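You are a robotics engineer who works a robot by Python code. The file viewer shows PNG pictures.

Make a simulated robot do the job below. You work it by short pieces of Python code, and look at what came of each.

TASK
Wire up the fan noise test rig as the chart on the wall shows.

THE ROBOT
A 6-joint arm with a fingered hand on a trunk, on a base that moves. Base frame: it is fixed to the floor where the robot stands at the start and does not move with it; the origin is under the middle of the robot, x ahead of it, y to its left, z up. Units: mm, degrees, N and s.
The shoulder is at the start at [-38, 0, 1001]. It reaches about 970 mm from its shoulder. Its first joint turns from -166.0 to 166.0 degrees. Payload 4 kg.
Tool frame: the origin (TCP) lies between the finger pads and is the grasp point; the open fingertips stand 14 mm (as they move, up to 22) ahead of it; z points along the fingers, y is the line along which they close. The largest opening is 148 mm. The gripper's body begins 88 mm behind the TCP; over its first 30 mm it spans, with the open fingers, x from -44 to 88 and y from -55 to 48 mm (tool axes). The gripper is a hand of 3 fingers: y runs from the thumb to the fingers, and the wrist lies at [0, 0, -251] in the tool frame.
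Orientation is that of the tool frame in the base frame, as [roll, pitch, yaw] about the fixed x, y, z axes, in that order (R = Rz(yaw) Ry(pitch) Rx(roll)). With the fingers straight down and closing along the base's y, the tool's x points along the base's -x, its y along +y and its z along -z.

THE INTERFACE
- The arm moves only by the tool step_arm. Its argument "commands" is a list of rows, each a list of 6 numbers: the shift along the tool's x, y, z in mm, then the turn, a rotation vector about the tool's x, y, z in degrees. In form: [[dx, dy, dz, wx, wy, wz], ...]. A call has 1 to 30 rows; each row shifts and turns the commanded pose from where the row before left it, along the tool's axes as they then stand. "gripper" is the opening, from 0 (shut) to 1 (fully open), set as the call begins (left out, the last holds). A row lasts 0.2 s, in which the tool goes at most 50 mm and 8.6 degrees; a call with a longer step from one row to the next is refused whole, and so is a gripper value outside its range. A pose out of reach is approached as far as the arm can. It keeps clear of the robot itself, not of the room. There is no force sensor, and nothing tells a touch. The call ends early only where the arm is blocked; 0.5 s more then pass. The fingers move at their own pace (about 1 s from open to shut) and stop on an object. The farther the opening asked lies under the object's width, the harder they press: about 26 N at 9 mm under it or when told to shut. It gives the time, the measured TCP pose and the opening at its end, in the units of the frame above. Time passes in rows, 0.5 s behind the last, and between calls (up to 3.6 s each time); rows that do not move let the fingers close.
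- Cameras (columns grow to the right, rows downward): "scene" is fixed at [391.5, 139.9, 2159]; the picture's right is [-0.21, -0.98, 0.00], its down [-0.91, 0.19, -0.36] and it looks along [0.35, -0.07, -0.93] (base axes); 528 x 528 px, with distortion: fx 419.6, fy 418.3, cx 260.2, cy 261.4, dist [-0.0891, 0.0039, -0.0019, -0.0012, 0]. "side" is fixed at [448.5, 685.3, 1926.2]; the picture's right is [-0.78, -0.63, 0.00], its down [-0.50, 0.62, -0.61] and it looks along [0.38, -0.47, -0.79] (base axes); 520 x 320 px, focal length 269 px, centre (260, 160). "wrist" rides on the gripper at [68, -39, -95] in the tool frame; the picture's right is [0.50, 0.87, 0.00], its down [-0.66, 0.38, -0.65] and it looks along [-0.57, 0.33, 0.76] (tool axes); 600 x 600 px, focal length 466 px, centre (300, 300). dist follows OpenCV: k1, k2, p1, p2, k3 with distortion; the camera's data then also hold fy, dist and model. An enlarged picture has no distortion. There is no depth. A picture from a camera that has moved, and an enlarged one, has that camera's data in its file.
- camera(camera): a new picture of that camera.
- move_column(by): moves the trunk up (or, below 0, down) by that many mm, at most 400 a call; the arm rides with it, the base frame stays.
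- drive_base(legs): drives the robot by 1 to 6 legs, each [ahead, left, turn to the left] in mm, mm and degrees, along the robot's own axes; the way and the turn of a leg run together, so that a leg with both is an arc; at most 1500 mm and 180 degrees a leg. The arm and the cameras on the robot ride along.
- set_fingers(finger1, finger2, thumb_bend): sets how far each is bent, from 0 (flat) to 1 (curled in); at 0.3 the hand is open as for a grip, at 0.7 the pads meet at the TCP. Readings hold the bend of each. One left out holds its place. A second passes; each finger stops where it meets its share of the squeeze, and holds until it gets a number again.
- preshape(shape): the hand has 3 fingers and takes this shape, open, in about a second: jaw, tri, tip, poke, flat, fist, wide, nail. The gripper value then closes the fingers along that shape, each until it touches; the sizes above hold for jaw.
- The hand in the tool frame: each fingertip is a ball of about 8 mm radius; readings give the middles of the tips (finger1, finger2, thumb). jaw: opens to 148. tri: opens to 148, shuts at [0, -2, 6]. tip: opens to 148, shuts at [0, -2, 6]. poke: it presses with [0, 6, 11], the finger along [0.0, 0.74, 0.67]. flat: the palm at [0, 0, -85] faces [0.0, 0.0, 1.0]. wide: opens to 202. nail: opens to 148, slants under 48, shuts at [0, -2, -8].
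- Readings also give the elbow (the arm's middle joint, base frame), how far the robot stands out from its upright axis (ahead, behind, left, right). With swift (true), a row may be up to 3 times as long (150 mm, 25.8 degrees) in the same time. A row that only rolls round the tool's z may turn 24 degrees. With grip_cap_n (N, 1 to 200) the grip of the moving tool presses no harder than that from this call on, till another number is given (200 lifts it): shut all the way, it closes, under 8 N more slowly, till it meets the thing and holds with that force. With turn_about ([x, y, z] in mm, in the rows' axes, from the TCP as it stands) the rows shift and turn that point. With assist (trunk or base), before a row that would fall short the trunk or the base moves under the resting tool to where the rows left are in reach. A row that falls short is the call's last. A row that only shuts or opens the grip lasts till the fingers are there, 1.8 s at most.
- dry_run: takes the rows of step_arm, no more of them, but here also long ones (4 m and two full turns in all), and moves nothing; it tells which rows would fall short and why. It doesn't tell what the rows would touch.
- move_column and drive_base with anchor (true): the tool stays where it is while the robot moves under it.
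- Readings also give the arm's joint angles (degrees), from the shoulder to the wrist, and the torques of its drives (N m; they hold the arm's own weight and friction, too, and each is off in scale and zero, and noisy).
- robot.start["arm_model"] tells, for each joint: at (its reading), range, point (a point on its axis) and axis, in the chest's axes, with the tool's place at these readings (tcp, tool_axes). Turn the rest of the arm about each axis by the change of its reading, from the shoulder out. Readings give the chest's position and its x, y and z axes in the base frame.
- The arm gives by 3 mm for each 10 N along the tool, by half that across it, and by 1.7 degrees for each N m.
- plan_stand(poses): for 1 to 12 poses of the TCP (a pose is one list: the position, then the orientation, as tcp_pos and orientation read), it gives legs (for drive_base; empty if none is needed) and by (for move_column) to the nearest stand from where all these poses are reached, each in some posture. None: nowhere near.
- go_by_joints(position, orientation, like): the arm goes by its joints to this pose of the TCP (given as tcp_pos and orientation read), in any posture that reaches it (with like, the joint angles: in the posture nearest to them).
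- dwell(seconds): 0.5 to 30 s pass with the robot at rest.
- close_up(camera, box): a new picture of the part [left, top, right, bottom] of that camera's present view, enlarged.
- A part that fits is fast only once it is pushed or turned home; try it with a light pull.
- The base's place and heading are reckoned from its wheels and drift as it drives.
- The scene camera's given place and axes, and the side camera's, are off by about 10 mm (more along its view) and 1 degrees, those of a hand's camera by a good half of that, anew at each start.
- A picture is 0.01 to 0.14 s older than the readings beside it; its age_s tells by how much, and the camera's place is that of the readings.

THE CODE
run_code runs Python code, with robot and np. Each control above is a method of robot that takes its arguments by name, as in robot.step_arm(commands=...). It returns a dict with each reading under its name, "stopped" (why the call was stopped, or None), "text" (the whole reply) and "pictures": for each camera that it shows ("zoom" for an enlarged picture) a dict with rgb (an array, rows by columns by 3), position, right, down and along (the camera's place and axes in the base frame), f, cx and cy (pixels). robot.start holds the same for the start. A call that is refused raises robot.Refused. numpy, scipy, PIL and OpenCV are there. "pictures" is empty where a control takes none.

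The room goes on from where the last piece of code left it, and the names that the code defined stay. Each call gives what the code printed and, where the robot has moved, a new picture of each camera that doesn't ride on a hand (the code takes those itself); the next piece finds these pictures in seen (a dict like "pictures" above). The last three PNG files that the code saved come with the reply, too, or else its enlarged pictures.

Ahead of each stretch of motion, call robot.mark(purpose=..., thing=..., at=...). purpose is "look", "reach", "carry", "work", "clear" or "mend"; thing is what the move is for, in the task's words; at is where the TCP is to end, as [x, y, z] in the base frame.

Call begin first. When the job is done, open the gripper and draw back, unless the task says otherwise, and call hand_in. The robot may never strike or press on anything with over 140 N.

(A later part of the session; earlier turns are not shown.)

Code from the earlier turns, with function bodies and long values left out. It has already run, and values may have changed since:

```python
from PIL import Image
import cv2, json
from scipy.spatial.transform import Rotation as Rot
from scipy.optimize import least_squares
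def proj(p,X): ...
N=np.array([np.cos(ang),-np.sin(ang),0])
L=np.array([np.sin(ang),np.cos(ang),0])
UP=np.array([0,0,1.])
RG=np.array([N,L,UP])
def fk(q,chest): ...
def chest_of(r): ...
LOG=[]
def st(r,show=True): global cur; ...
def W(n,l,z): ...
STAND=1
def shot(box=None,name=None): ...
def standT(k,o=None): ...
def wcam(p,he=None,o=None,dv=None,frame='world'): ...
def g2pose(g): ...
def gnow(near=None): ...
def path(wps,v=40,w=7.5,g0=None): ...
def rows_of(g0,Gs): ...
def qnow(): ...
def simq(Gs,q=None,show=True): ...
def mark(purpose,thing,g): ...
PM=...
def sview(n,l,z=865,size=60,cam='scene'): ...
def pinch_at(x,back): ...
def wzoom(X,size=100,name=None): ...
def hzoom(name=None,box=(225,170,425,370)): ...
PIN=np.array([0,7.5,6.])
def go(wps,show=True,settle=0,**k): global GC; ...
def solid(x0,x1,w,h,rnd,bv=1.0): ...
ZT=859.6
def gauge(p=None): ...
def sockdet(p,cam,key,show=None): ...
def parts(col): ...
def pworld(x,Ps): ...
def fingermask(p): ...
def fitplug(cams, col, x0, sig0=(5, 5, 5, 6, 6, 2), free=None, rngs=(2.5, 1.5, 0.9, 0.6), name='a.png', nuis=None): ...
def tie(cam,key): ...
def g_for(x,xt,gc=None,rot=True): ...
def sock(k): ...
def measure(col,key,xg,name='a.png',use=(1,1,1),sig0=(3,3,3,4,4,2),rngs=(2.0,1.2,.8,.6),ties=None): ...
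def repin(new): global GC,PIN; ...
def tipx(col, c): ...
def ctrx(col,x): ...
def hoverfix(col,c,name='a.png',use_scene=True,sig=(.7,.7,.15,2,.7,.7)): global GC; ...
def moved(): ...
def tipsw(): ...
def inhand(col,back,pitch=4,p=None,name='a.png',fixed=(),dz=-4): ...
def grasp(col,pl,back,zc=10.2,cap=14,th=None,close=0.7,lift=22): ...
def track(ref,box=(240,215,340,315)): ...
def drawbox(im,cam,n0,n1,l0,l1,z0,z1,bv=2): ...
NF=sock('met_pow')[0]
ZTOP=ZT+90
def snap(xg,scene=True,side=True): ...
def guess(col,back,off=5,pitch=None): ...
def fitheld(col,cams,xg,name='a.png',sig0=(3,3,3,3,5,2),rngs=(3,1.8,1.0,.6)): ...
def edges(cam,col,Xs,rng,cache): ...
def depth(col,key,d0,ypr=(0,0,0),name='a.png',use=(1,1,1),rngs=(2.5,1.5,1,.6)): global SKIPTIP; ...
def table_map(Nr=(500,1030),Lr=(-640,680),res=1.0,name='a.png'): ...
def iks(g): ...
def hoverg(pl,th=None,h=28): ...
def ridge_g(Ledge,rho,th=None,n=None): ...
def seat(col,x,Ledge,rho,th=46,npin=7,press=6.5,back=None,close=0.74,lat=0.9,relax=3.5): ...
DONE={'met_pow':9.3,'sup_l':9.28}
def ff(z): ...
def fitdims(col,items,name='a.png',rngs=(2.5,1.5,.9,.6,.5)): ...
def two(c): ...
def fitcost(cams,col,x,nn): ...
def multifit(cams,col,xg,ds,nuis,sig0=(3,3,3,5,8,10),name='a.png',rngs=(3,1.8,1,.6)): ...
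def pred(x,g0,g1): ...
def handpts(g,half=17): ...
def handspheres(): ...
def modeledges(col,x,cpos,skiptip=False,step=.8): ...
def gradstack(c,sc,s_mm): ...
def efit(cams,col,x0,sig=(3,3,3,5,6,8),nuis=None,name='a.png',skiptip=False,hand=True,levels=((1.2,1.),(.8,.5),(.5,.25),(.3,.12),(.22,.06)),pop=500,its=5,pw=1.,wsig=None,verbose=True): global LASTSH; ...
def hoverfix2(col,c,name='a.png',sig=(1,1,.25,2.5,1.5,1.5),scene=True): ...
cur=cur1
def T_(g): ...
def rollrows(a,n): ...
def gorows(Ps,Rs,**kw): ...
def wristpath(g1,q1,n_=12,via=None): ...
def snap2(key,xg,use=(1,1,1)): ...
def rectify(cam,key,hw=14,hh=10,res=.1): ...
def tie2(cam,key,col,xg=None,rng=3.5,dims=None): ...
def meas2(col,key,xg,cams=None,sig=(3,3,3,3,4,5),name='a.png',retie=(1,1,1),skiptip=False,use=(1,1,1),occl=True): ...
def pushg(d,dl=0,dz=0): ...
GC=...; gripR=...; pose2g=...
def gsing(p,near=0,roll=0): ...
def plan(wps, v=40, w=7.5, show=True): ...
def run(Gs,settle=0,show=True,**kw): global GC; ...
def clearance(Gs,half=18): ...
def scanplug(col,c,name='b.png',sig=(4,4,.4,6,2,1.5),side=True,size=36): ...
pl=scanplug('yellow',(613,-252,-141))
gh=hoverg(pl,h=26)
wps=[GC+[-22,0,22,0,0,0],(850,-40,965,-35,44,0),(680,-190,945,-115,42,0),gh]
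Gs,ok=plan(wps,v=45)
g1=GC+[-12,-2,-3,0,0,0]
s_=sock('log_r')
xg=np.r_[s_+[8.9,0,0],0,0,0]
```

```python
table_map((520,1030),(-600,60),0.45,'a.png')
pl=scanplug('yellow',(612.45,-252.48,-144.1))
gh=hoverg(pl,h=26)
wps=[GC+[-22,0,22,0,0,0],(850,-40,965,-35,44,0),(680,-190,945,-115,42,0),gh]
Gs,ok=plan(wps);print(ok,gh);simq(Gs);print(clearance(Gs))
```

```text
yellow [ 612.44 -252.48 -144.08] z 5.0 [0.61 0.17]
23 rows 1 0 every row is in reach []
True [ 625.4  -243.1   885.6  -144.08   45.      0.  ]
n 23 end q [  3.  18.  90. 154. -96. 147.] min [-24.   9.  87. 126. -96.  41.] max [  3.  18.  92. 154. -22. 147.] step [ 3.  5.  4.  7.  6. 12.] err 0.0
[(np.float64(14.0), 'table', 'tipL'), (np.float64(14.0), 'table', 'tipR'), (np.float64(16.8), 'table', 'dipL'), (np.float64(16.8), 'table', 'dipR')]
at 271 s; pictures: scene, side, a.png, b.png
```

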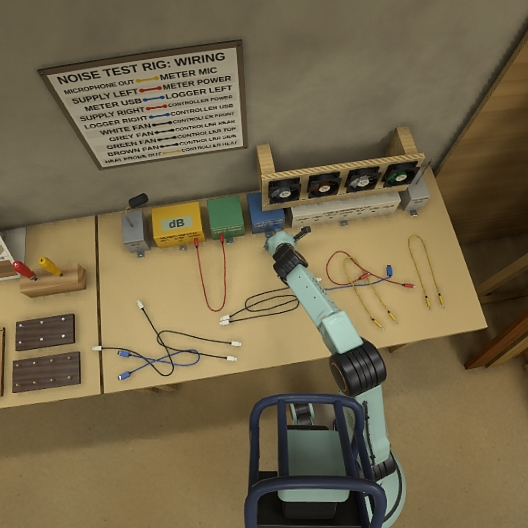

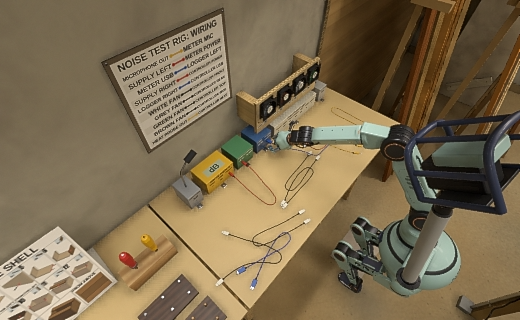

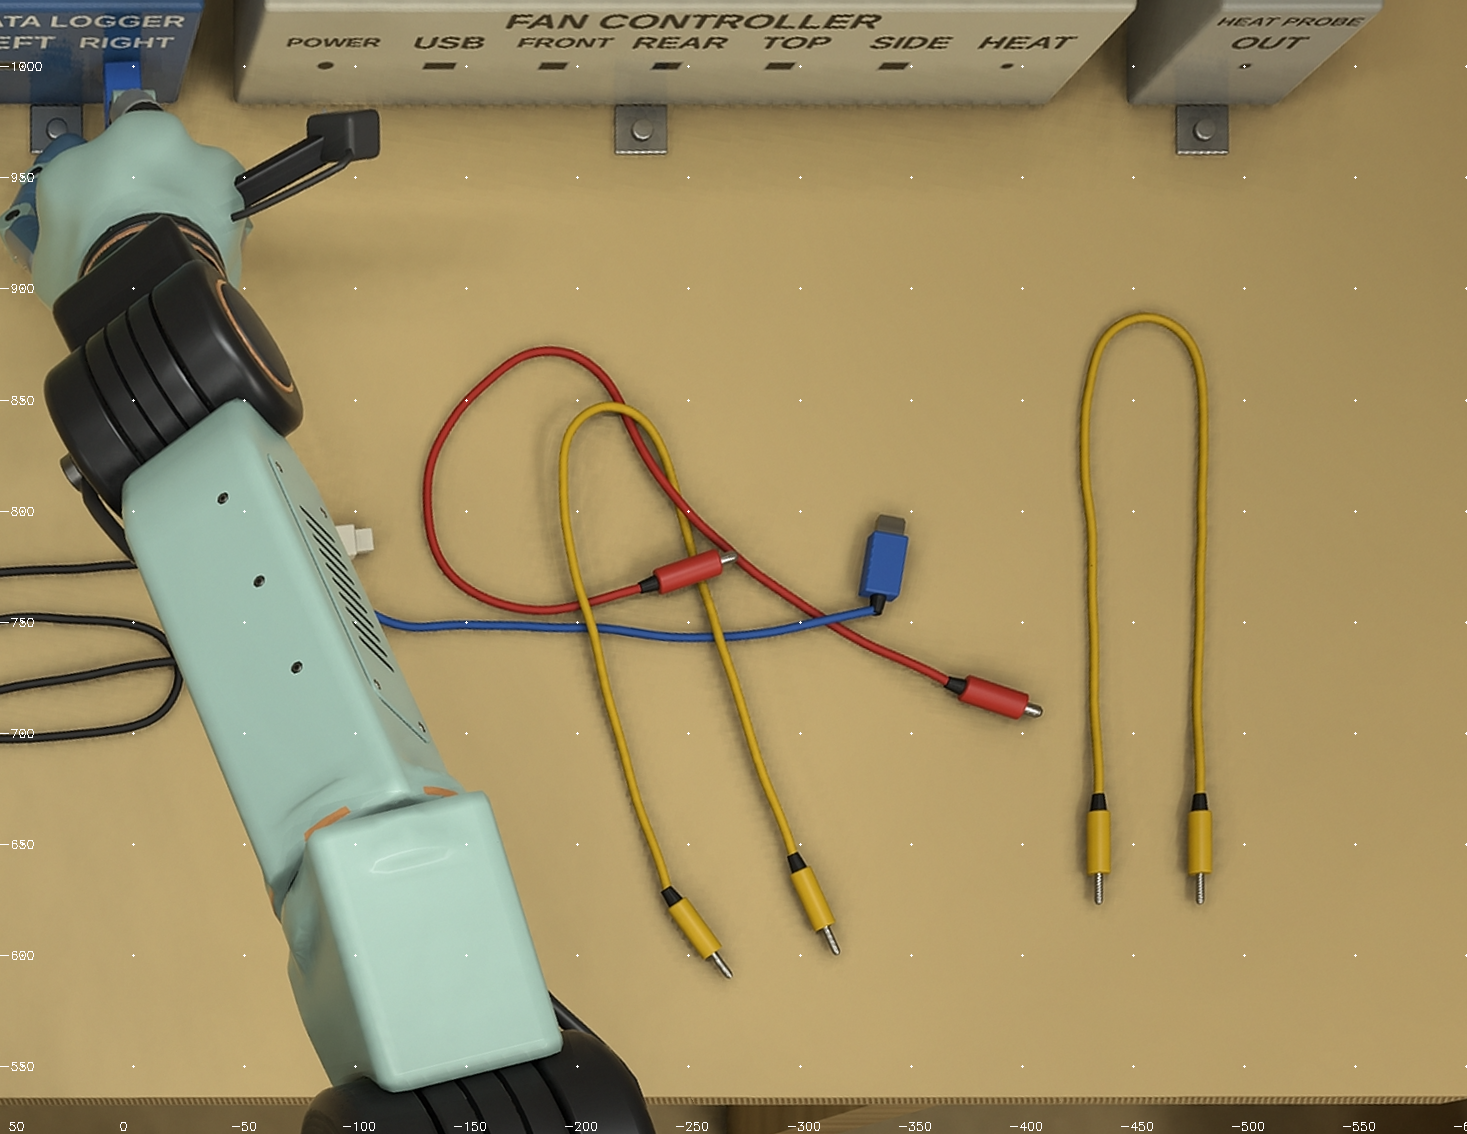

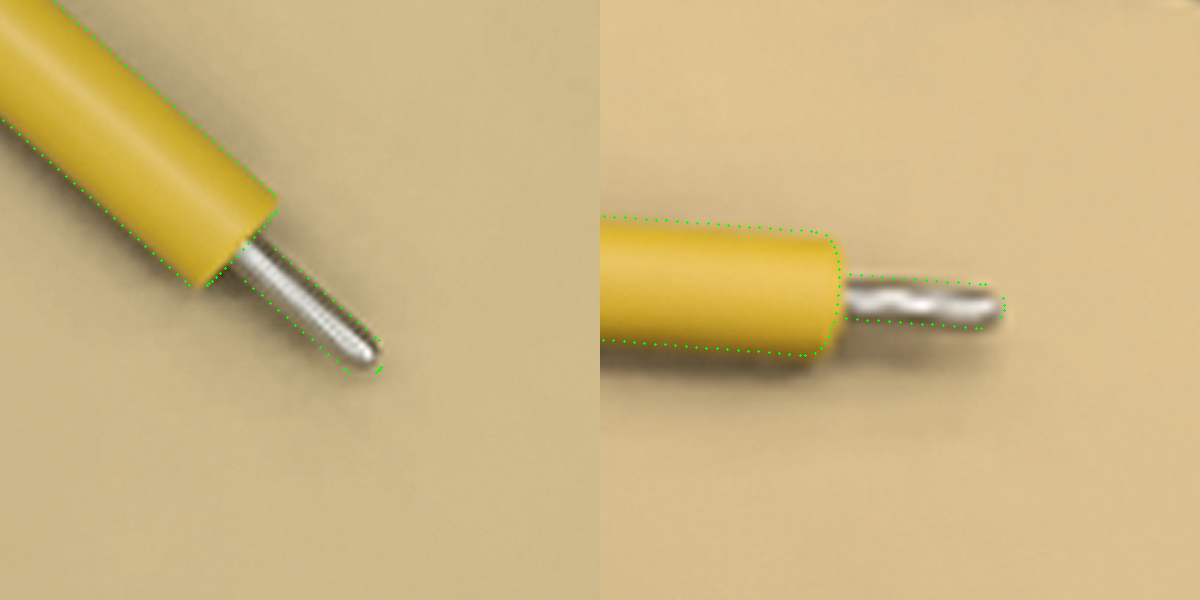

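```python
print(len(LOG));print(LOG[-1]['text'])
last=None
for i,r in enumerate(LOG):
    b=tuple(r['bend']) if r.get('bend') is not None else None
    if b!=last: print(i,r['time'],r.get('width'),b,np.round(r['fingertips'],1).tolist())
    last=b
```

```text
9.3], [-11.0, 6.5, 8.0], [-0.2, 28.5, -38.1]]
69 90.9 39.7 (0.66, 0.68, 1.0) [[11.1, 5.5, 8.4], [-10.5, 4.3, 6.3], [0.0, 28.0, -39.6]]
72 97.8 39.7 (0.67, 0.68, 1.0) [[12.4, 4.0, 8.6], [-10.0, 2.8, 6.2], [0.0, 28.0, -39.6]]
73 99.2 40.1 (0.67, 0.69, 1.0) [[10.9, 3.1, 7.3], [-10.0, 2.8, 6.2], [0.0, 28.0, -39.6]]
74 100.3 40.2 (0.68, 0.7, 1.0) [[12.4, 1.3, 7.4], [-9.1, 0.2, 6.2], [0.0, 28.0, -39.6]]
75 101.8 40.5 (0.68, 0.71, 1.0) [[12.4, 1.3, 7.4], [-8.8, -1.8, 4.7], [0.0, 28.0, -39.6]]
76 103.1 39.5 (0.67, 0.69, 1.0) [[12.4, 3.4, 7.6], [-10.6, 1.8, 6.2], [0.0, 28.0, -39.6]]
77 104.4 36.9 (0.63, 0.63, 1.0) [[18.1, 9.5, 6.2], [-18.0, 10.3, 5.7], [-0.5, 27.8, -39.0]]
80 107.0 36.4 (0.67, 0.67, 1.0) [[12.5, 6.1, 6.4], [-12.2, 6.7, 6.5], [0.5, 28.3, -39.4]]
82 109.0 38.5 (0.68, 0.68, 1.0) [[10.7, 3.6, 4.9], [-12.3, 4.1, 5.1], [0.6, 28.2, -41.1]]
83 110.5 39.3 (0.7, 0.7, 1.0) [[10.8, -0.5, 3.8], [-11.1, -1.7, 3.6], [0.6, 28.2, -41.1]]
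84 111.8 39.5 (0.71, 0.71, 1.0) [[10.9, -4.3, 3.1], [-10.5, -3.3, 2.9], [0.6, 28.2, -41.1]]
86 114.2 38.7 (0.68, 0.68, 1.0) [[12.7, 2.9, 4.9], [-11.4, 3.5, 6.5], [0.6, 28.2, -41.1]]
87 115.3 37.1 (0.62, 0.62, 1.0) [[19.7, 10.7, 5.0], [-20.7, 11.1, 6.2], [0.4, 28.4, -39.7]]
90 122.3 36.7 (0.66, 0.65, 1.0) [[12.3, 8.7, 6.7], [-13.6, 7.7, 8.3], [0.0, 27.9, -37.7]]
91 127.6 38.6 (0.67, 0.66, 1.0) [[10.6, 5.8, 7.5], [-12.3, 4.7, 7.3], [0.0, 28.3, -38.7]]
92 129.7 39.1 (0.66, 0.66, 1.0) [[11.9, 4.9, 8.8], [-11.9, 4.8, 9.0], [-0.2, 27.7, -38.8]]
93 130.3 39.8 (0.67, 0.67, 1.0) [[11.7, 5.0, 9.1], [-12.4, 2.9, 7.9], [-0.1, 29.2, -39.2]]
94 131.2 39.4 (0.68, 0.67, 1.0) [[11.0, 4.1, 6.1], [-12.2, 3.6, 8.3], [0.4, 28.4, -40.3]]
96 134.0 39.4 (0.67, 0.67, 1.0) [[11.0, 4.1, 6.1], [-12.2, 3.6, 8.3], [0.4, 28.4, -40.3]]
97 135.9 40.2 (0.69, 0.68, 1.0) [[10.3, -0.1, 6.0], [-11.5, -0.4, 7.3], [0.4, 28.4, -40.3]]
98 137.4 40.5 (0.7, 0.69, 1.0) [[9.5, -2.3, 5.7], [-9.9, -1.1, 5.5], [0.0, 27.1, -40.1]]
99 138.1 39.9 (0.69, 0.68, 1.0) [[10.3, 1.8, 6.8], [-11.3, 2.5, 7.9], [-0.5, 28.3, -39.1]]
100 139.4 37.2 (0.62, 0.62, 1.0) [[20.2, 10.3, 6.3], [-18.3, 11.0, 6.1], [0.4, 28.7, -38.7]]
102 141.8 36.8 (0.68, 0.68, 1.0) [[10.8, 4.0, 5.7], [-11.5, 4.1, 4.7], [-0.4, 28.0, -39.5]]
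103 143.8 39.2 (0.71, 0.7, 1.0) [[11.1, -3.3, 3.4], [-10.8, -1.1, 4.4], [0.0, 28.9, -39.1]]
104 144.5 40.0 (0.71, 0.71, 1.0) [[9.5, -2.6, 2.5], [-9.5, -0.7, 2.9], [0.6, 28.0, -41.5]]
105 145.3 38.9 (0.69, 0.69, 1.0) [[11.6, 2.0, 4.7], [-9.7, 4.5, 5.6], [0.6, 28.0, -41.5]]
106 146.5 37.3 (0.63, 0.63, 1.0) [[18.6, 10.0, 5.4], [-19.1, 10.6, 6.3], [0.1, 28.1, -38.7]]
107 147.6 36.6 (0.63, 0.63, 0.99) [[18.6, 10.0, 5.4], [-19.1, 10.6, 6.3], [0.1, 28.1, -38.7]]
108 148.9 39.2 (0.69, 0.69, 1.0) [[9.2, 3.4, 6.1], [-9.0, 3.5, 5.6], [-0.2, 28.4, -39.9]]
109 149.8 38.2 (0.66, 0.66, 1.0) [[13.5, 6.9, 6.3], [-14.8, 6.5, 6.7], [-0.2, 28.4, -39.9]]
111 152.1 37.6 (0.7, 0.69, 1.0) [[9.5, 2.6, 5.6], [-9.2, 4.1, 6.2], [-0.1, 28.5, -39.1]]
112 153.7 39.8 (0.72, 0.72, 1.0) [[9.6, -4.3, 2.0], [-8.3, -3.2, 1.6], [-0.6, 28.0, -41.4]]
114 155.2 38.1 (0.71, 0.71, 1.0) [[7.6, 0.7, 4.2], [-7.0, 3.3, 4.5], [-0.6, 28.0, -41.4]]
115 156.2 37.8 (0.62, 0.62, 1.0) [[19.9, 11.2, 5.1], [-20.6, 10.5, 5.3], [-0.4, 27.6, -39.8]]
118 163.3 37.4 (0.66, 0.66, 1.0) [[11.7, 7.2, 6.6], [-13.1, 7.9, 8.7], [-0.4, 28.1, -39.2]]
119 168.4 37.8 (0.7, 0.68, 1.0) [[6.0, 4.3, 6.1], [-9.0, 4.1, 8.1], [-0.1, 28.8, -40.7]]
120 169.7 39.4 (0.64, 0.63, 1.0) [[16.0, 9.6, 5.6], [-18.1, 10.1, 6.8], [-0.2, 26.8, -41.9]]
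121 173.4 36.3 (0.64, 0.64, 1.0) [[16.6, 9.1, 5.4], [-16.9, 10.6, 6.3], [-0.3, 29.3, -38.4]]
123 175.8 37.6 (0.65, 0.66, 1.0) [[13.4, 8.1, 8.0], [-12.4, 8.3, 6.8], [0.0, 27.5, -39.0]]
124 176.9 37.5 (0.66, 0.66, 1.0) [[13.0, 5.2, 6.6], [-13.1, 5.3, 7.0], [0.0, 27.5, -39.0]]
125 178.2 37.4 (0.62, 0.63, 1.0) [[18.3, 11.4, 7.6], [-17.8, 9.9, 6.7], [0.0, 27.5, -39.0]]
126 179.0 36.3 (0.63, 0.63, 1.0) [[17.4, 10.8, 5.7], [-17.2, 9.7, 6.7], [0.3, 27.9, -38.7]]
127 180.2 37.8 (0.66, 0.66, 1.0) [[11.9, 7.6, 8.8], [-12.0, 7.1, 6.9], [0.3, 27.9, -38.7]]
128 181.3 41.2 (0.66, 0.68, 1.0) [[11.2, 2.5, 9.3], [-10.9, 1.8, 8.5], [0.1, 27.9, -39.9]]
129 186.1 41.9 (0.69, 0.7, 1.0) [[7.7, 2.2, 7.9], [-5.8, 1.1, 7.6], [0.0, 26.9, -42.1]]
130 187.4 38.2 (0.62, 0.64, 1.0) [[19.1, 10.6, 6.6], [-17.3, 10.4, 6.9], [-0.1, 27.5, -40.0]]
131 190.4 36.3 (0.63, 0.63, 1.0) [[18.3, 9.9, 6.0], [-17.3, 10.0, 6.3], [-0.8, 27.8, -39.3]]
133 192.4 39.5 (0.65, 0.65, 1.0) [[14.3, 7.3, 9.7], [-13.7, 7.3, 9.5], [0.0, 29.3, -39.4]]
135 194.8 36.1 (0.66, 0.66, 1.0) [[14.2, 5.8, 6.1], [-13.4, 5.2, 6.2], [0.0, 28.1, -38.3]]
136 198.3 34.8 (0.67, 0.67, 1.0) [[12.2, 7.3, 5.6], [-12.0, 6.5, 6.3], [0.0, 27.7, -39.4]]
137 199.5 36.7 (0.63, 0.63, 1.0) [[17.3, 9.9, 6.0], [-17.5, 11.2, 6.1], [-0.5, 28.4, -38.6]]
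140 204.5 38.0 (0.66, 0.63, 1.0) [[12.5, 6.8, 8.2], [-15.7, 8.8, 7.6], [-0.5, 28.4, -38.6]]
141 205.6 38.1 (0.68, 0.63, 1.0) [[9.8, 4.5, 7.6], [-16.7, 7.0, 8.4], [0.3, 28.1, -39.1]]
142 208.7 38.2 (0.69, 0.63, 1.0) [[9.0, 3.6, 6.7], [-18.0, 7.3, 8.1], [0.4, 29.1, -39.1]]
143 211.4 36.4 (0.69, 0.65, 1.0) [[9.3, 5.6, 6.2], [-13.5, 7.1, 6.8], [0.3, 28.2, -40.0]]
145 213.4 37.1 (0.63, 0.63, 1.0) [[18.2, 10.4, 5.2], [-18.0, 10.8, 5.8], [0.3, 28.2, -40.0]]
147 217.2 37.4 (0.6, 0.64, 1.0) [[23.4, 12.5, 6.3], [-16.9, 9.6, 6.2], [-0.1, 29.0, -39.1]]
148 220.4 37.2 (0.6, 0.63, 1.0) [[23.4, 12.5, 6.3], [-16.9, 9.6, 6.2], [-0.1, 29.0, -39.1]]
149 221.3 36.5 (0.62, 0.62, 1.0) [[20.0, 11.0, 5.4], [-18.9, 11.1, 5.8], [-0.1, 29.0, -39.1]]
150 222.3 36.5 (0.62, 0.63, 1.0) [[20.0, 11.0, 5.4], [-18.8, 11.5, 4.9], [-0.1, 29.0, -39.1]]
151 223.6 37.2 (0.66, 0.64, 1.0) [[12.0, 7.3, 7.1], [-16.0, 10.5, 7.2], [-0.1, 29.0, -39.1]]
152 225.3 36.4 (0.67, 0.64, 1.0) [[10.5, 5.7, 6.7], [-15.5, 11.3, 7.5], [0.1, 27.6, -38.4]]
153 226.7 36.3 (0.63, 0.62, 1.0) [[19.0, 10.9, 5.1], [-20.5, 11.0, 6.6], [0.4, 28.6, -37.7]]
154 228.2 36.4 (0.62, 0.62, 1.0) [[19.9, 10.6, 6.1], [-20.5, 11.0, 6.6], [0.1, 28.2, -38.1]]
155 229.4 37.4 (0.66, 0.66, 1.0) [[12.7, 6.4, 7.2], [-12.8, 6.2, 7.9], [0.1, 28.7, -39.0]]
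157 232.3 35.3 (0.64, 0.63, 1.0) [[17.2, 8.2, 5.6], [-17.5, 10.8, 6.2], [0.1, 28.7, -39.0]]
158 233.8 35.4 (0.63, 0.63, 1.0) [[17.6, 10.8, 5.8], [-17.8, 10.6, 5.9], [0.1, 28.7, -39.0]]
159 235.2 36.9 (0.68, 0.64, 1.0) [[11.6, 4.4, 5.6], [-15.1, 8.1, 7.9], [0.1, 28.7, -39.0]]
160 236.9 33.5 (0.62, 0.62, 1.0) [[15.9, 17.6, 5.2], [-19.4, 8.1, 8.2], [0.0, 27.0, -39.2]]
163 241.2 36.1 (0.66, 0.66, 1.0) [[13.8, 7.0, 5.6], [-14.1, 6.4, 5.9], [-0.3, 27.4, -38.6]]
164 242.2 37.0 (0.62, 0.62, 1.0) [[19.8, 10.6, 6.0], [-20.5, 12.0, 6.4], [-0.2, 28.7, -39.1]]
167 248.0 37.0 (0.63, 0.63, 1.0) [[18.0, 9.9, 5.9], [-17.9, 10.5, 5.7], [-0.2, 29.2, -38.9]]
169 250.1 36.5 (0.67, 0.65, 1.0) [[13.0, 5.9, 5.7], [-13.6, 6.6, 7.0], [-0.3, 27.8, -39.7]]
170 251.3 36.4 (0.64, 0.64, 1.0) [[16.9, 8.9, 6.0], [-15.6, 9.0, 6.0], [-0.4, 28.2, -39.0]]
171 252.0 36.1 (0.65, 0.65, 1.0) [[15.7, 7.8, 5.3], [-15.9, 7.9, 6.6], [-0.4, 28.2, -39.0]]
173 254.3 39.8 (0.66, 0.66, 1.0) [[14.1, 4.5, 7.7], [-13.1, 3.5, 7.9], [-0.7, 27.8, -39.1]]
177 259.7 37.6 (0.65, 0.66, 1.0) [[13.4, 7.5, 8.6], [-13.7, 7.1, 7.7], [-0.7, 27.8, -39.1]]
178 260.4 37.0 (0.65, 0.65, 1.0) [[13.0, 9.4, 7.7], [-12.7, 9.5, 7.8], [-0.7, 27.8, -39.1]]
180 261.9 39.1 (0.66, 0.67, 1.0) [[14.5, 4.2, 7.6], [-13.5, 3.8, 7.4], [0.3, 28.0, -39.2]]
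181 263.0 38.8 (0.68, 0.68, 1.0) [[10.8, 3.7, 6.2], [-11.1, 3.0, 5.2], [-0.4, 29.4, -39.3]]
182 264.0 37.6 (0.63, 0.63, 1.0) [[18.5, 10.4, 6.2], [-19.0, 9.2, 6.5], [0.2, 28.1, -39.1]]
184 266.8 37.9 (0.69, 0.69, 1.0) [[8.2, 3.4, 5.9], [-8.3, 4.4, 6.9], [-0.1, 27.5, -40.2]]
185 268.2 36.5 (0.65, 0.7, 1.0) [[10.2, 13.0, 8.9], [-9.2, -0.8, 6.1], [-0.1, 27.5, -40.2]]
186 269.0 35.8 (0.67, 0.66, 1.0) [[8.9, 10.0, 5.0], [-9.4, 11.0, 7.4], [0.7, 27.2, -41.6]]
187 269.8 39.4 (0.71, 0.72, 1.0) [[8.9, -1.1, 5.2], [-8.9, -4.6, 3.4], [0.5, 27.7, -39.9]]
188 271.0 38.2 (0.63, 0.63, 1.0) [[19.2, 10.5, 5.4], [-16.9, 10.0, 5.5], [-0.4, 27.5, -41.2]]
at 271 s; pictures: none, as the robot has not moved
```

```python
p=shot([0,0,600,600],'a.png');Image.fromarray(p['rgb']).save('a.png')
q=sview(930,10,920,50,'side');Image.fromarray(q['rgb']).resize((1040,640),Image.BICUBIC).save('b.png')
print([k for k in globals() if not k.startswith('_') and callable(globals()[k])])
```

```text
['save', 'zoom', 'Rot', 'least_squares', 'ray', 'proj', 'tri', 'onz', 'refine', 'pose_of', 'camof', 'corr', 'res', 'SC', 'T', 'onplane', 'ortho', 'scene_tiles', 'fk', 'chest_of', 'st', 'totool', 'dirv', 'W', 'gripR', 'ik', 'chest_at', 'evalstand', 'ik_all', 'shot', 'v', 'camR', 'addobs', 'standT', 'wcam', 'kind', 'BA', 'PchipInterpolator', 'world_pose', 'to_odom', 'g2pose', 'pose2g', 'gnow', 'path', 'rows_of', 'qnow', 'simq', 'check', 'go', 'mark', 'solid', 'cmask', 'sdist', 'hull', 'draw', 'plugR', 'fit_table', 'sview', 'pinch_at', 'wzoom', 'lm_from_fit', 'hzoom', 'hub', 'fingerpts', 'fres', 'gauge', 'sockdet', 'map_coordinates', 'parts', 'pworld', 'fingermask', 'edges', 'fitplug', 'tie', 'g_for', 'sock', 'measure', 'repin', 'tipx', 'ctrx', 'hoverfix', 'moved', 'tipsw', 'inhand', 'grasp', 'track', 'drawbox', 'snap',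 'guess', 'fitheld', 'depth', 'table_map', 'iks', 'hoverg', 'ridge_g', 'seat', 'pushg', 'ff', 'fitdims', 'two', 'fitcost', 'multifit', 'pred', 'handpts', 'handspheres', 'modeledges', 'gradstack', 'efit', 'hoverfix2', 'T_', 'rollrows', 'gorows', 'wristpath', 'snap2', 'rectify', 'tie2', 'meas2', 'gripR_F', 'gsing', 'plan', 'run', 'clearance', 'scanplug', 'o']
at 271 s; pictures: a.png, b.png
```

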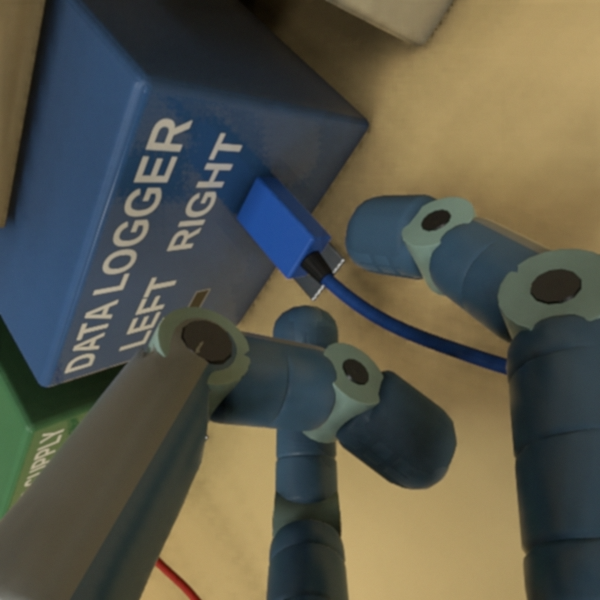

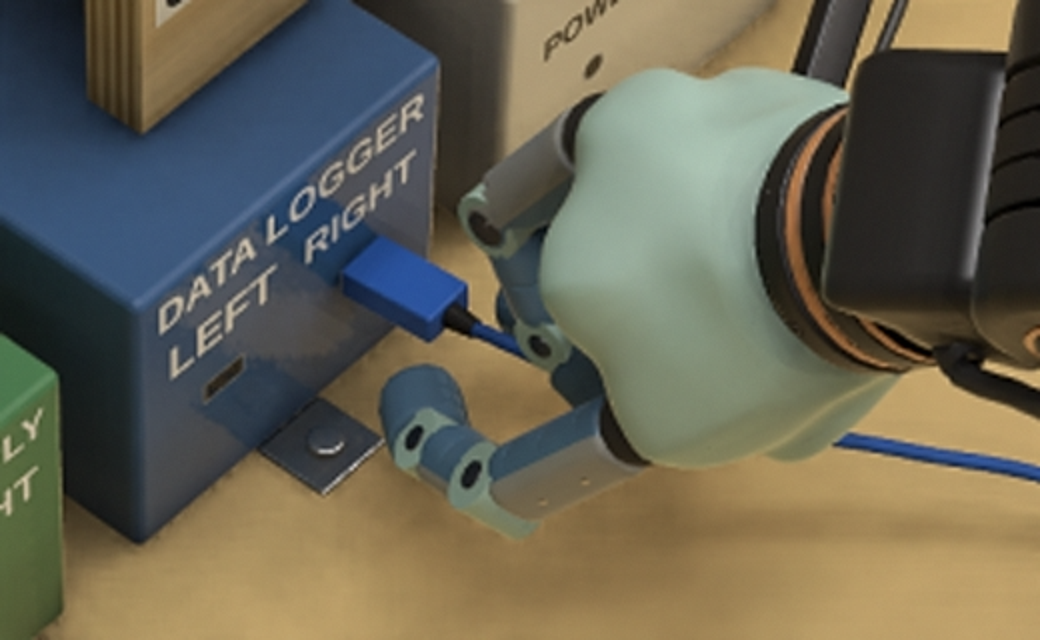

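```python
print(LOG[-1]['text'][:1500])
last=None
for i,r in enumerate(LOG[:69]):
    b=tuple(r['bend']) if r.get('bend') is not None else None
    if b!=last: print(i,r['time'],r.get('width'),b,np.round(r['fingertips']).astype(int).tolist(),[s for s in r['text'].split('\n') if 'nail' in s or 'shape' in s])
    last=b
```

```text
time: 271.0
tcp_pos: [953.1, -42.3, 909.2]
orientation: [-134.9, -0.1, -93.0]
width: 38.2
shape: fingers
bend: [0.63, 0.63, 1.0]
fingertips: [[19.2, 10.5, 5.4], [-16.9, 10.0, 5.5], [-0.4, 27.5, -41.2]]
joint angles: [-14.7, 19.7, 0.0, 84.9, 145.0, -21.7, 40.5]
joint torques: [0.62, -20.27, 0.43, -7.14, -0.18, 0.47, 0.11]
elbow: [454.6, -101.5, 1211.5]
trunk travel left (down, up): [-70.0, 246.0]
robot x, y, heading: [255.7, -128.2, -3.1]
stands out: [704.0, 316.0, 348.0, 260.0]
chest position: [197.9, -126.6, 922.6]
chest axes: [[0.9719, -0.0573, -0.2285], [0.0589, 0.9983, 0.0], [0.2281, -0.0135, 0.9736]]
0 1.3 30.2 (0.64, 0.56, 0.6) [[15, 10, 7], [-27, 15, 9], [0, -33, 9]] ['shape: fingers']
1 1.8 12.1 (0.79, 0.6, 0.6) [[-6, -3, -6], [-23, 12, 6], [0, -27, 6]] ['shape: fingers']
2 3.1 30.8 (0.96, 0.6, 0.39) [[-19, -12, -36], [-23, 12, 6], [1, -22, 2]] ['shape: fingers']
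3 5.4 32.7 (1.0, 0.6, 0.61) [[-18, -11, -45], [-23, 12, 6], [0, -18, -1]] ['shape: fingers']
6 8.8 35.7 (1.0, 0.6, 0.57) [[-18, -11, -45], [-23, 12, 6], [0, -27, -1]] ['shape: fingers']
7 10.0 17.2 (0.73, 0.6, 0.56) [[8, 4, -6], [-23, 12, 6], [0, -27, -1]] ['shape: fingers']
8 11.3 32.7 (0.6, 0.6, 1.0) [[23, 13, 7], [-23, 12, 6], [0, 27, -34]] ['shape: fingers']
10 14.4 36.3 (0.63, 0.63, 1.0) [[18, 10, 6], [-18, 11, 6], [-1, 29, -38]] ['shape: fingers']
12 16.2 36.3 (0.64, 0.64, 1.0) [[17, 8, 5], [-18, 9, 5], [-1, 29, -38]] ['shape: fingers']
13 17.5 40.2 (0.65, 0.69, 1.0) [[15, 6, 8], [-9, 5, 7], [0, 28, -40]] ['shape: fingers']
14 18.5 37.4 (0.68, 0.71, 1.0) [[8, 8, 6], [-6, 2, 6], [0, 28, -41]] ['shape: fingers']
15 19.7 37.0 (0.63, 0.63, 1.0) [[18, 10, 6], [-18, 10, 6], [-1, 28, -41]] ['shape: fingers']
17 21.9 36.1 (0.64, 0.64, 1.0) [[18, 10, 4], [-18, 8, 5], [0, 28, -38]] ['shape: fingers']
18 23.2 36.4 (0.67, 0.67, 1.0) [[13, 5, 6], [-13, 6, 6], [0, 27, -39]] ['shape: fingers']
19 24.8 36.4 (0.66, 0.66, 1.0) [[13, 7, 6], [-13, 8, 6], [0, 28, -40]] ['shape: fingers']
20 26.0 35.7 (0.63, 0.63, 1.0) [[18, 11, 6], [-18, 10, 6], [1, 28, -38]] ['shape: fingers']
21 27.3 35.7 (0.64, 0.64, 1.0) [[18, 9, 5], [-18, 8, 4], [1, 28, -38]] ['shape: fingers']
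22 28.2 35.2 (0.67, 0.66, 1.0) [[13, 8, 6], [-13, 8, 5], [0, 28, -39]] ['shape: fingers']
26 31.7 34.9 (0.65, 0.65, 1.0) [[12, 13, 7], [-12, 12, 7], [0, 28, -39]] ['shape: fingers']
27 32.6 35.7 (0.63, 0.63, 1.0) [[19, 11, 6], [-18, 10, 6], [0, 28, -38]] ['shape: fingers']
33 39.5 38.3 (0.65, 0.66, 1.0) [[11, 7, 9], [-11, 7, 9], [0, 29, -38]] ['shape: fingers']
34 41.0 41.2 (0.66, 0.66, 1.0) [[11, 4, 10], [-12, 3, 9], [0, 28, -40]] ['shape: fingers']
35 44.3 41.5 (0.67, 0.66, 1.0) [[12, 3, 10], [-11, 3, 9], [0, 28, -40]] ['shape: fingers']
37 48.0 39.9 (0.69, 0.69, 1.0) [[7, 3, 8], [-9, 3, 8], [0, 27, -40]] ['shape: fingers']
39 50.0 137.2 (0.31, 0.31, 0.34) [[69, 40, 7], [-69, 40, 8], [0, -76, 8]] ['shape: nail']
40 52.9 22.6 (0.7, 0.7, 0.57) [[16, 9, -8], [-16, 9, -9], [0, -20, -9]] ['shape: nail']
41 53.4 25.5 (0.69, 0.69, 0.56) [[18, 10, -8], [-18, 9, -8], [1, -21, -8]] ['shape: nail']
42 54.6 7.6 (0.68, 0.68, 0.92) [[18, 10, -8], [-18, 11, -8], [1, 9, -22]] ['shape: fingers']
43 55.1 19.5 (0.68, 0.68, 0.96) [[18, 10, -8], [-18, 11, -8], [0, 22, -36]] ['shape: fingers']
44 56.8 25.1 (0.68, 0.68, 1.0) [[18, 10, -8], [-18, 11, -8], [0, 28, -40]] ['shape: fingers']
51 62.6 31.4 (0.71, 0.71, 1.0) [[12, 7, -3], [-12, 6, -2], [0, 27, -42]] ['shape: fingers']
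52 63.7 34.3 (0.7, 0.7, 1.0) [[10, 5, 0], [-11, 5, 0], [0, 27, -42]] ['shape: fingers']
54 65.7 38.6 (0.63, 0.62, 1.0) [[19, 11, 6], [-20, 11, 6], [-1, 27, -43]] ['shape: fingers']
55 66.7 36.6 (0.62, 0.62, 1.0) [[21, 12, 5], [-19, 12, 6], [0, 28, -39]] ['shape: fingers']
57 68.8 37.8 (0.65, 0.66, 1.0) [[12, 7, 10], [-12, 7, 9], [-1, 28, -38]] ['shape: fingers']
58 70.7 38.9 (0.66, 0.67, 1.0) [[12, 6, 9], [-11, 3, 8], [0, 27, -39]] ['shape: fingers']
61 79.9 39.2 (0.68, 0.69, 1.0) [[10, 6, 8], [-8, 1, 8], [0, 27, -41]] ['shape: fingers']
62 81.2 36.5 (0.62, 0.63, 1.0) [[19, 12, 6], [-19, 11, 6], [-1, 29, -38]] ['shape: fingers']
63 82.3 36.8 (0.62, 0.62, 1.0) [[19, 12, 6], [-19, 11, 6], [-1, 29, -38]] ['shape: fingers']
64 83.6 37.4 (0.66, 0.66, 1.0) [[12, 7, 8], [-12, 7, 7], [0, 27, -39]] ['shape: fingers']
65 85.9 39.2 (0.66, 0.68, 1.0) [[13, 5, 8], [-10, 5, 8], [0, 27, -39]] ['shape: fingers']
67 89.2 38.8 (0.65, 0.67, 0.99) [[14, 6, 9], [-9, 6, 8], [0, 26, -38]] ['shape: fingers']
68 90.0 38.7 (0.65, 0.67, 1.0) [[14, 6, 9], [-11, 6, 8], [0, 28, -38]] ['shape: fingers']
at 271 s; pictures: none, as the robot has not moved
```

```python
mark('reach','yellow plug for CONTROLLER HEAT',gh)
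run(Gs)
pl=hoverfix2('yellow',pl)
print(GC,tipsw())
```

```text
t 276.0 g [ 625.87 -244.48  885.65 -144.23   45.2    -0.2 ] err [ 0.47 -1.38  0.05 -0.15  0.2  -0.2 ] q [  2.8  17.9  89.7 154.1 -96.3 146.8] tips [[18.8, 10.8, 6.1], [-16.9, 10.0, 5.5]]
plug [ 611.87 -253.76 -143.15] 4.195470379246331 [-1.46  0.15] shift [0.8  0.62 0.44] true-cmd [ 1.27 -0.76  0.49 -0.15  0.2  -0.2 ]
[ 626.68 -243.85  886.09 -144.08   45.      0.  ] [[ 616.71 -227.9   883.3 ]
 [ 637.46 -256.95  884.17]]
at 276 s; pictures: scene, side, a.png
```

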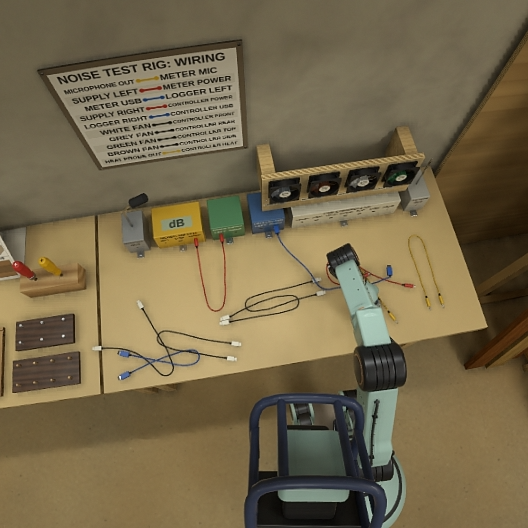

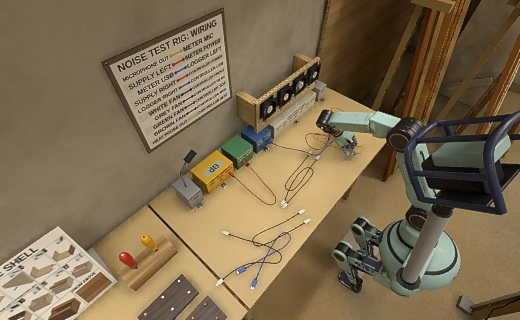

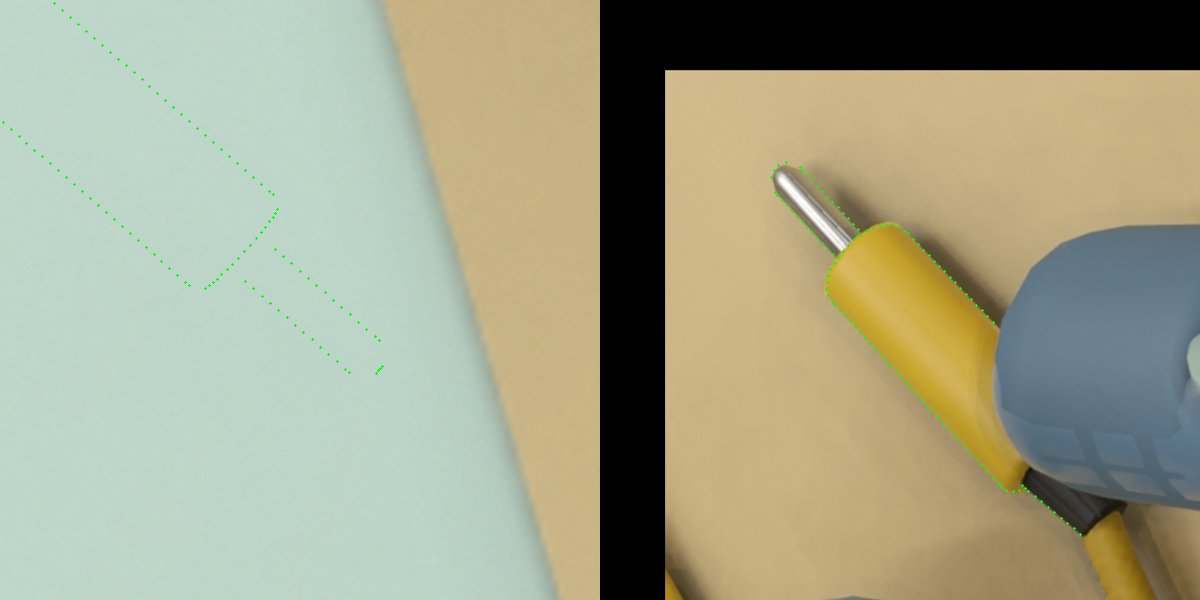

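```python
def hoverfix3(col,c,name='a.png',sig=(.3,.3,.15,2.,1.2,1.)):
    cam=wcam(wzoom(W(c[0],c[1],866),170))
    x=efit([cam],col,tipx(col,c),sig=sig,name=name,verbose=False,nuis=[1.5]);g=gnow(GC[3]);g[:3]+=LASTSH
    print('plug',ctrx(col,x),round(x[2]-ZT,1),x[4:],'shift',LASTSH,'true-cmd',g-GC);GC[:3]=g[:3];return ctrx(col,x)
pl=hoverfix3('yellow',(612.44,-252.48,-144.08))
def wmap(Nr,Lr,res=.15,z=None,name='b.png',sh=None):
    z=ZT+2.2 if z is None else z
    c=wcam(shot([0,0,600,600]));c['position']=c['position']+(LASTSH if sh is None else sh)@RG
    nn=np.arange(Nr[1],Nr[0],-res);ll=np.arange(Lr[1],Lr[0],-res);X=nn[:,None,None]*N+ll[None,:,None]*L+z*UP
    uv=proj(c,X.reshape(-1,3)).reshape(len(nn),len(ll),2).astype(np.float32)-.5
    im=cv2.remap(c['rgb'],uv[...,0],uv[...,1],cv2.INTER_CUBIC)
    for a in range(int(np.ceil(Nr[0]/10))*10,int(Nr[1]),10):
        for b in range(int(np.ceil(Lr[0]/10))*10,int(Lr[1]),10): cv2.circle(im,(int((Lr[1]-b)/res),int((Nr[1]-a)/res)),1,(255,255,255),-1)
        cv2.putText(im,str(a),(0,int((Nr[1]-a)/res)),0,.4,(255,255,255))
    for b in range(int(np.ceil(Lr[0]/10))*10,int(Lr[1]),10): cv2.putText(im,str(b),(int((Lr[1]-b)/res)-14,im.shape[0]-4),0,.4,(255,255,255))
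    Image.fromarray(im).save(name);return c
c=wmap((570,720),(-340,-200));Image.fromarray(c['rgb']).save('c.png')
```

```text
plug [ 612.44 -252.54 -143.  ] 4.1 [-1.64  0.09] shift [1.34 1.66 0.2 ] true-cmd [ 0.53  1.04 -0.23 -0.15  0.2  -0.2 ]
at 276 s; pictures: a.png, b.png, c.png
```

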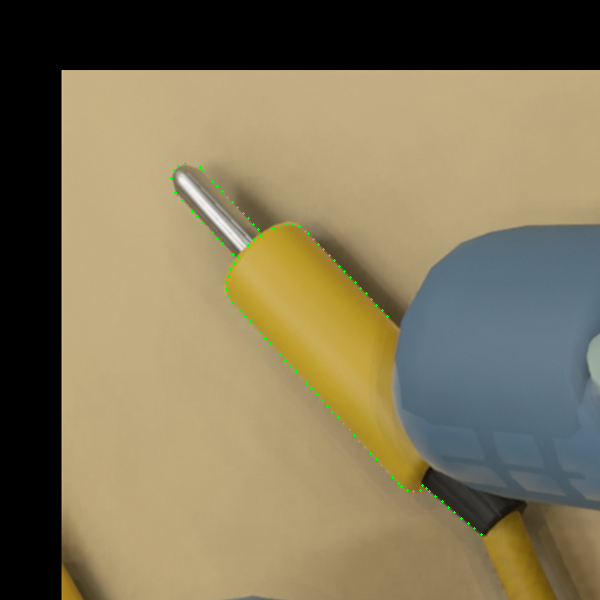

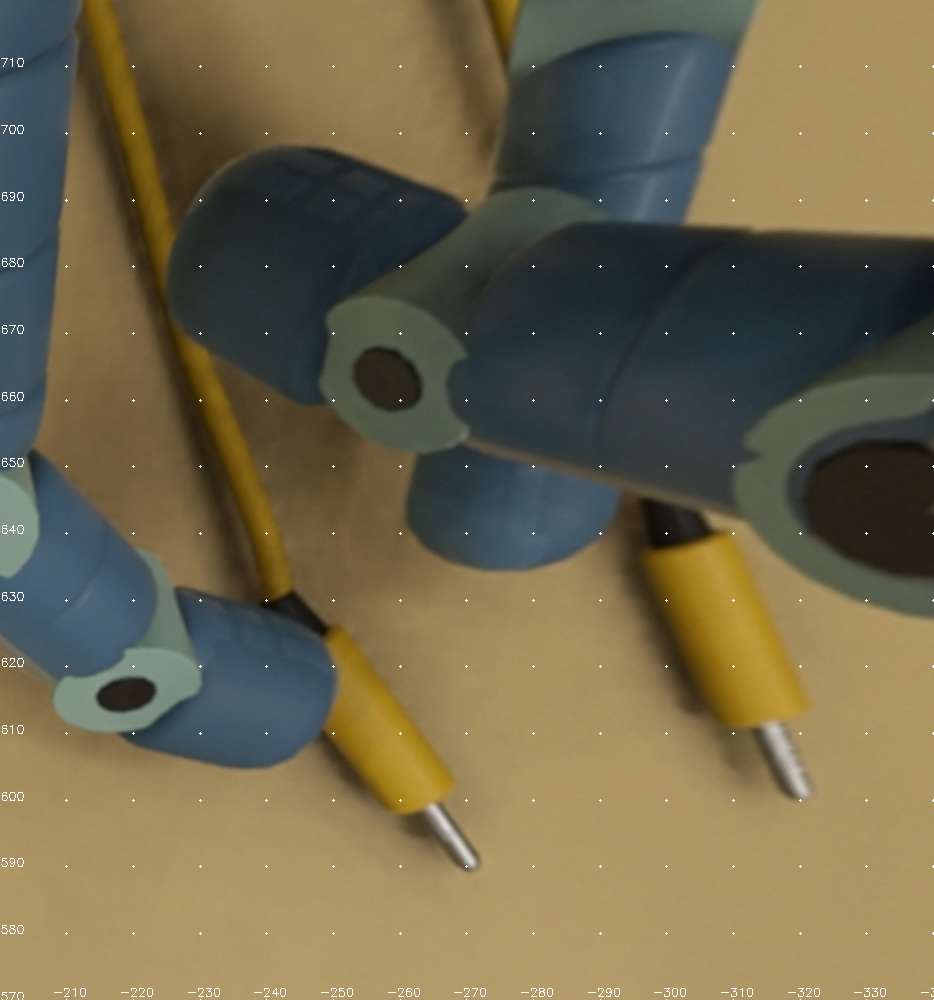

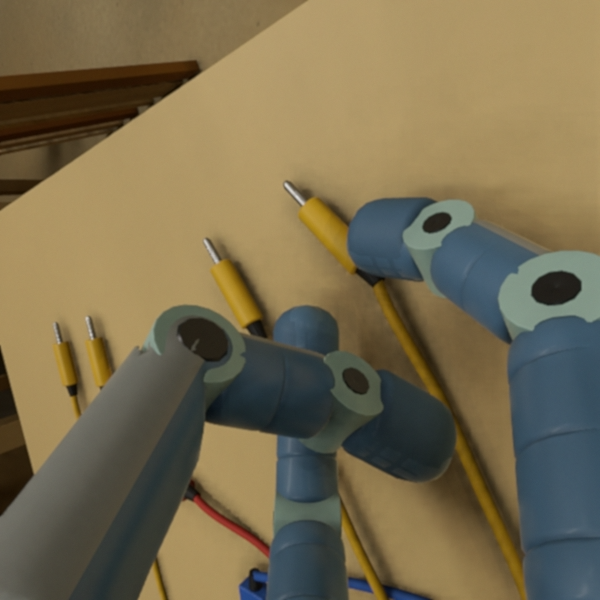

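```python
gp=np.array([*pinch_at(pl,6),ZT+6.3,-143.5,45,0])
mark('reach','yellow plug for CONTROLLER HEAT',gp)
st(robot.set_fingers(finger1=.655,finger2=.655),False);print(cur['fingertips'][:2])
go([gp+[1.5,1,8,0,0,0],gp],cmd=True,v=10)
print(tipsw()+LASTSH-[0,0,ZT])
st(robot.set_fingers(finger1=.688,finger2=.688),False);print(cur['bend'],cur['fingertips'][:2],tipsw()+LASTSH-[0,0,ZT])
x=efit([sview(pl[0],pl[1],865,30,'side'),wcam(hzoom())],'yellow',tipx('yellow',pl),sig=(2,2,1,4,4,2))
```

```text
[[15.6, 8.9, 5.8], [-14.2, 8.0, 5.8]]
t 277.9 g [ 616.63 -251.08  868.35 -143.63   45.1    -0.1 ] err [-0.6  -2.15  2.45 -0.13  0.1  -0.1 ] q [  3.5  17.8  93.4 153.6 -92.7 147.4] tips [[14.0, 7.1, 5.8], [-13.6, 7.1, 5.4]]
[[ 609.55 -238.23    9.4 ]
 [ 626.15 -260.29    9.64]]
[0.68, 0.68, 1.0] [[10.2, 4.7, 7.4], [-10.7, 5.2, 6.9]] [[ 610.   -242.44   10.17]
 [ 622.96 -258.85   10.13]]
tip [ 589.27 -271.    863.24] ypr [-141.53   -2.29    0.46] score 368 shift [ 0.59  1.63 -1.47] 
  fingers (from rear, left, up) [ 8.43 -9.88  3.6 ] [ 8.5  11.03  3.39]
at 279 s; pictures: scene, side, a.png
```

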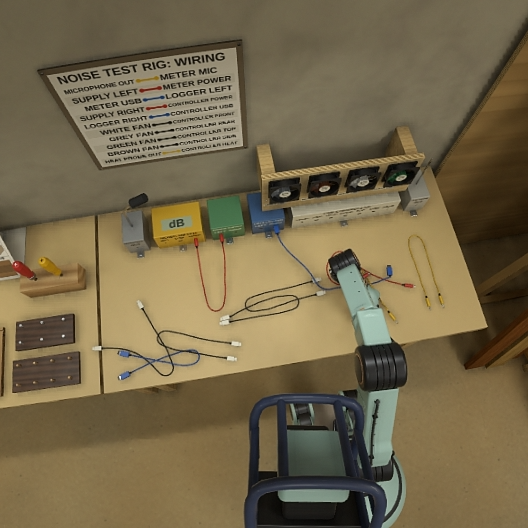

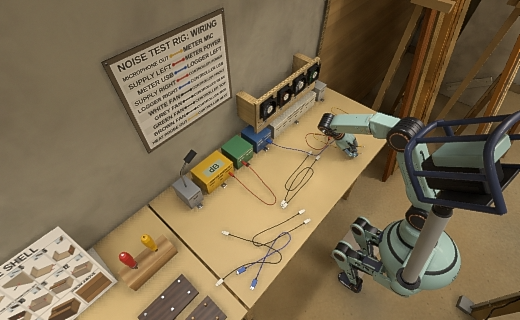

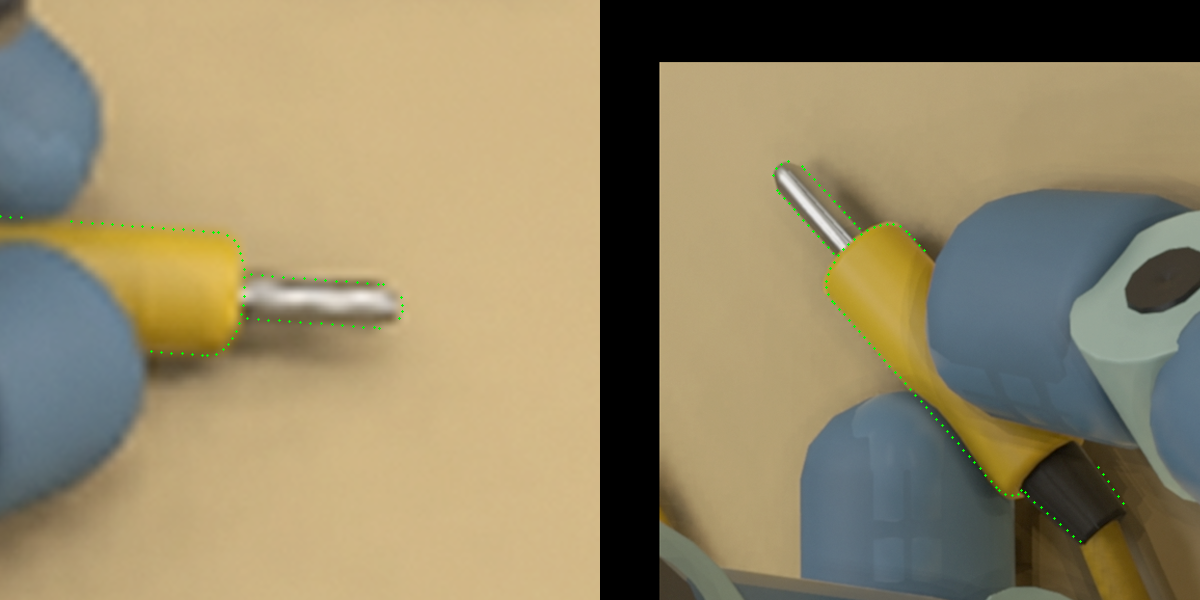

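```python
g0=GC.copy()
gped=np.array([670.5,-285,ZT+19,-128,45,0])
mark('carry','yellow plug for CONTROLLER HEAT',gped)
go([g0+[0,0,6,0,0,0],g0+[3,-3,13,2,0,0]],cmd=True,v=5)
xg=pred(x,np.r_[g0[:2],g0[2]+2.4,g0[3:]],GC)
x=efit([sview(*xg[:3],30,'side'),wcam(hzoom())],'yellow',xg,sig=(3,3,3,5,8,2))
```

```text
t 279.9 g [ 620.18 -254.45  879.95 -141.63   45.1    -0.2 ] err [-0.05 -2.52  1.05 -0.13  0.1  -0.2 ] q [  3.3  16.7  93.  152.5 -93.2 145.3] tips [[13.1, 6.2, 6.0], [-13.4, 6.2, 6.4]]
tip [ 590.67 -271.49  863.97] ypr [-142.7    -3.72    0.39] score 246 shift [-0.56  1.86 -1.05] 
  fingers (from rear, left, up) [  7.72 -10.47  13.77] [ 7.53 16.02 13.2 ]
at 280 s; pictures: scene, side, a.png
```

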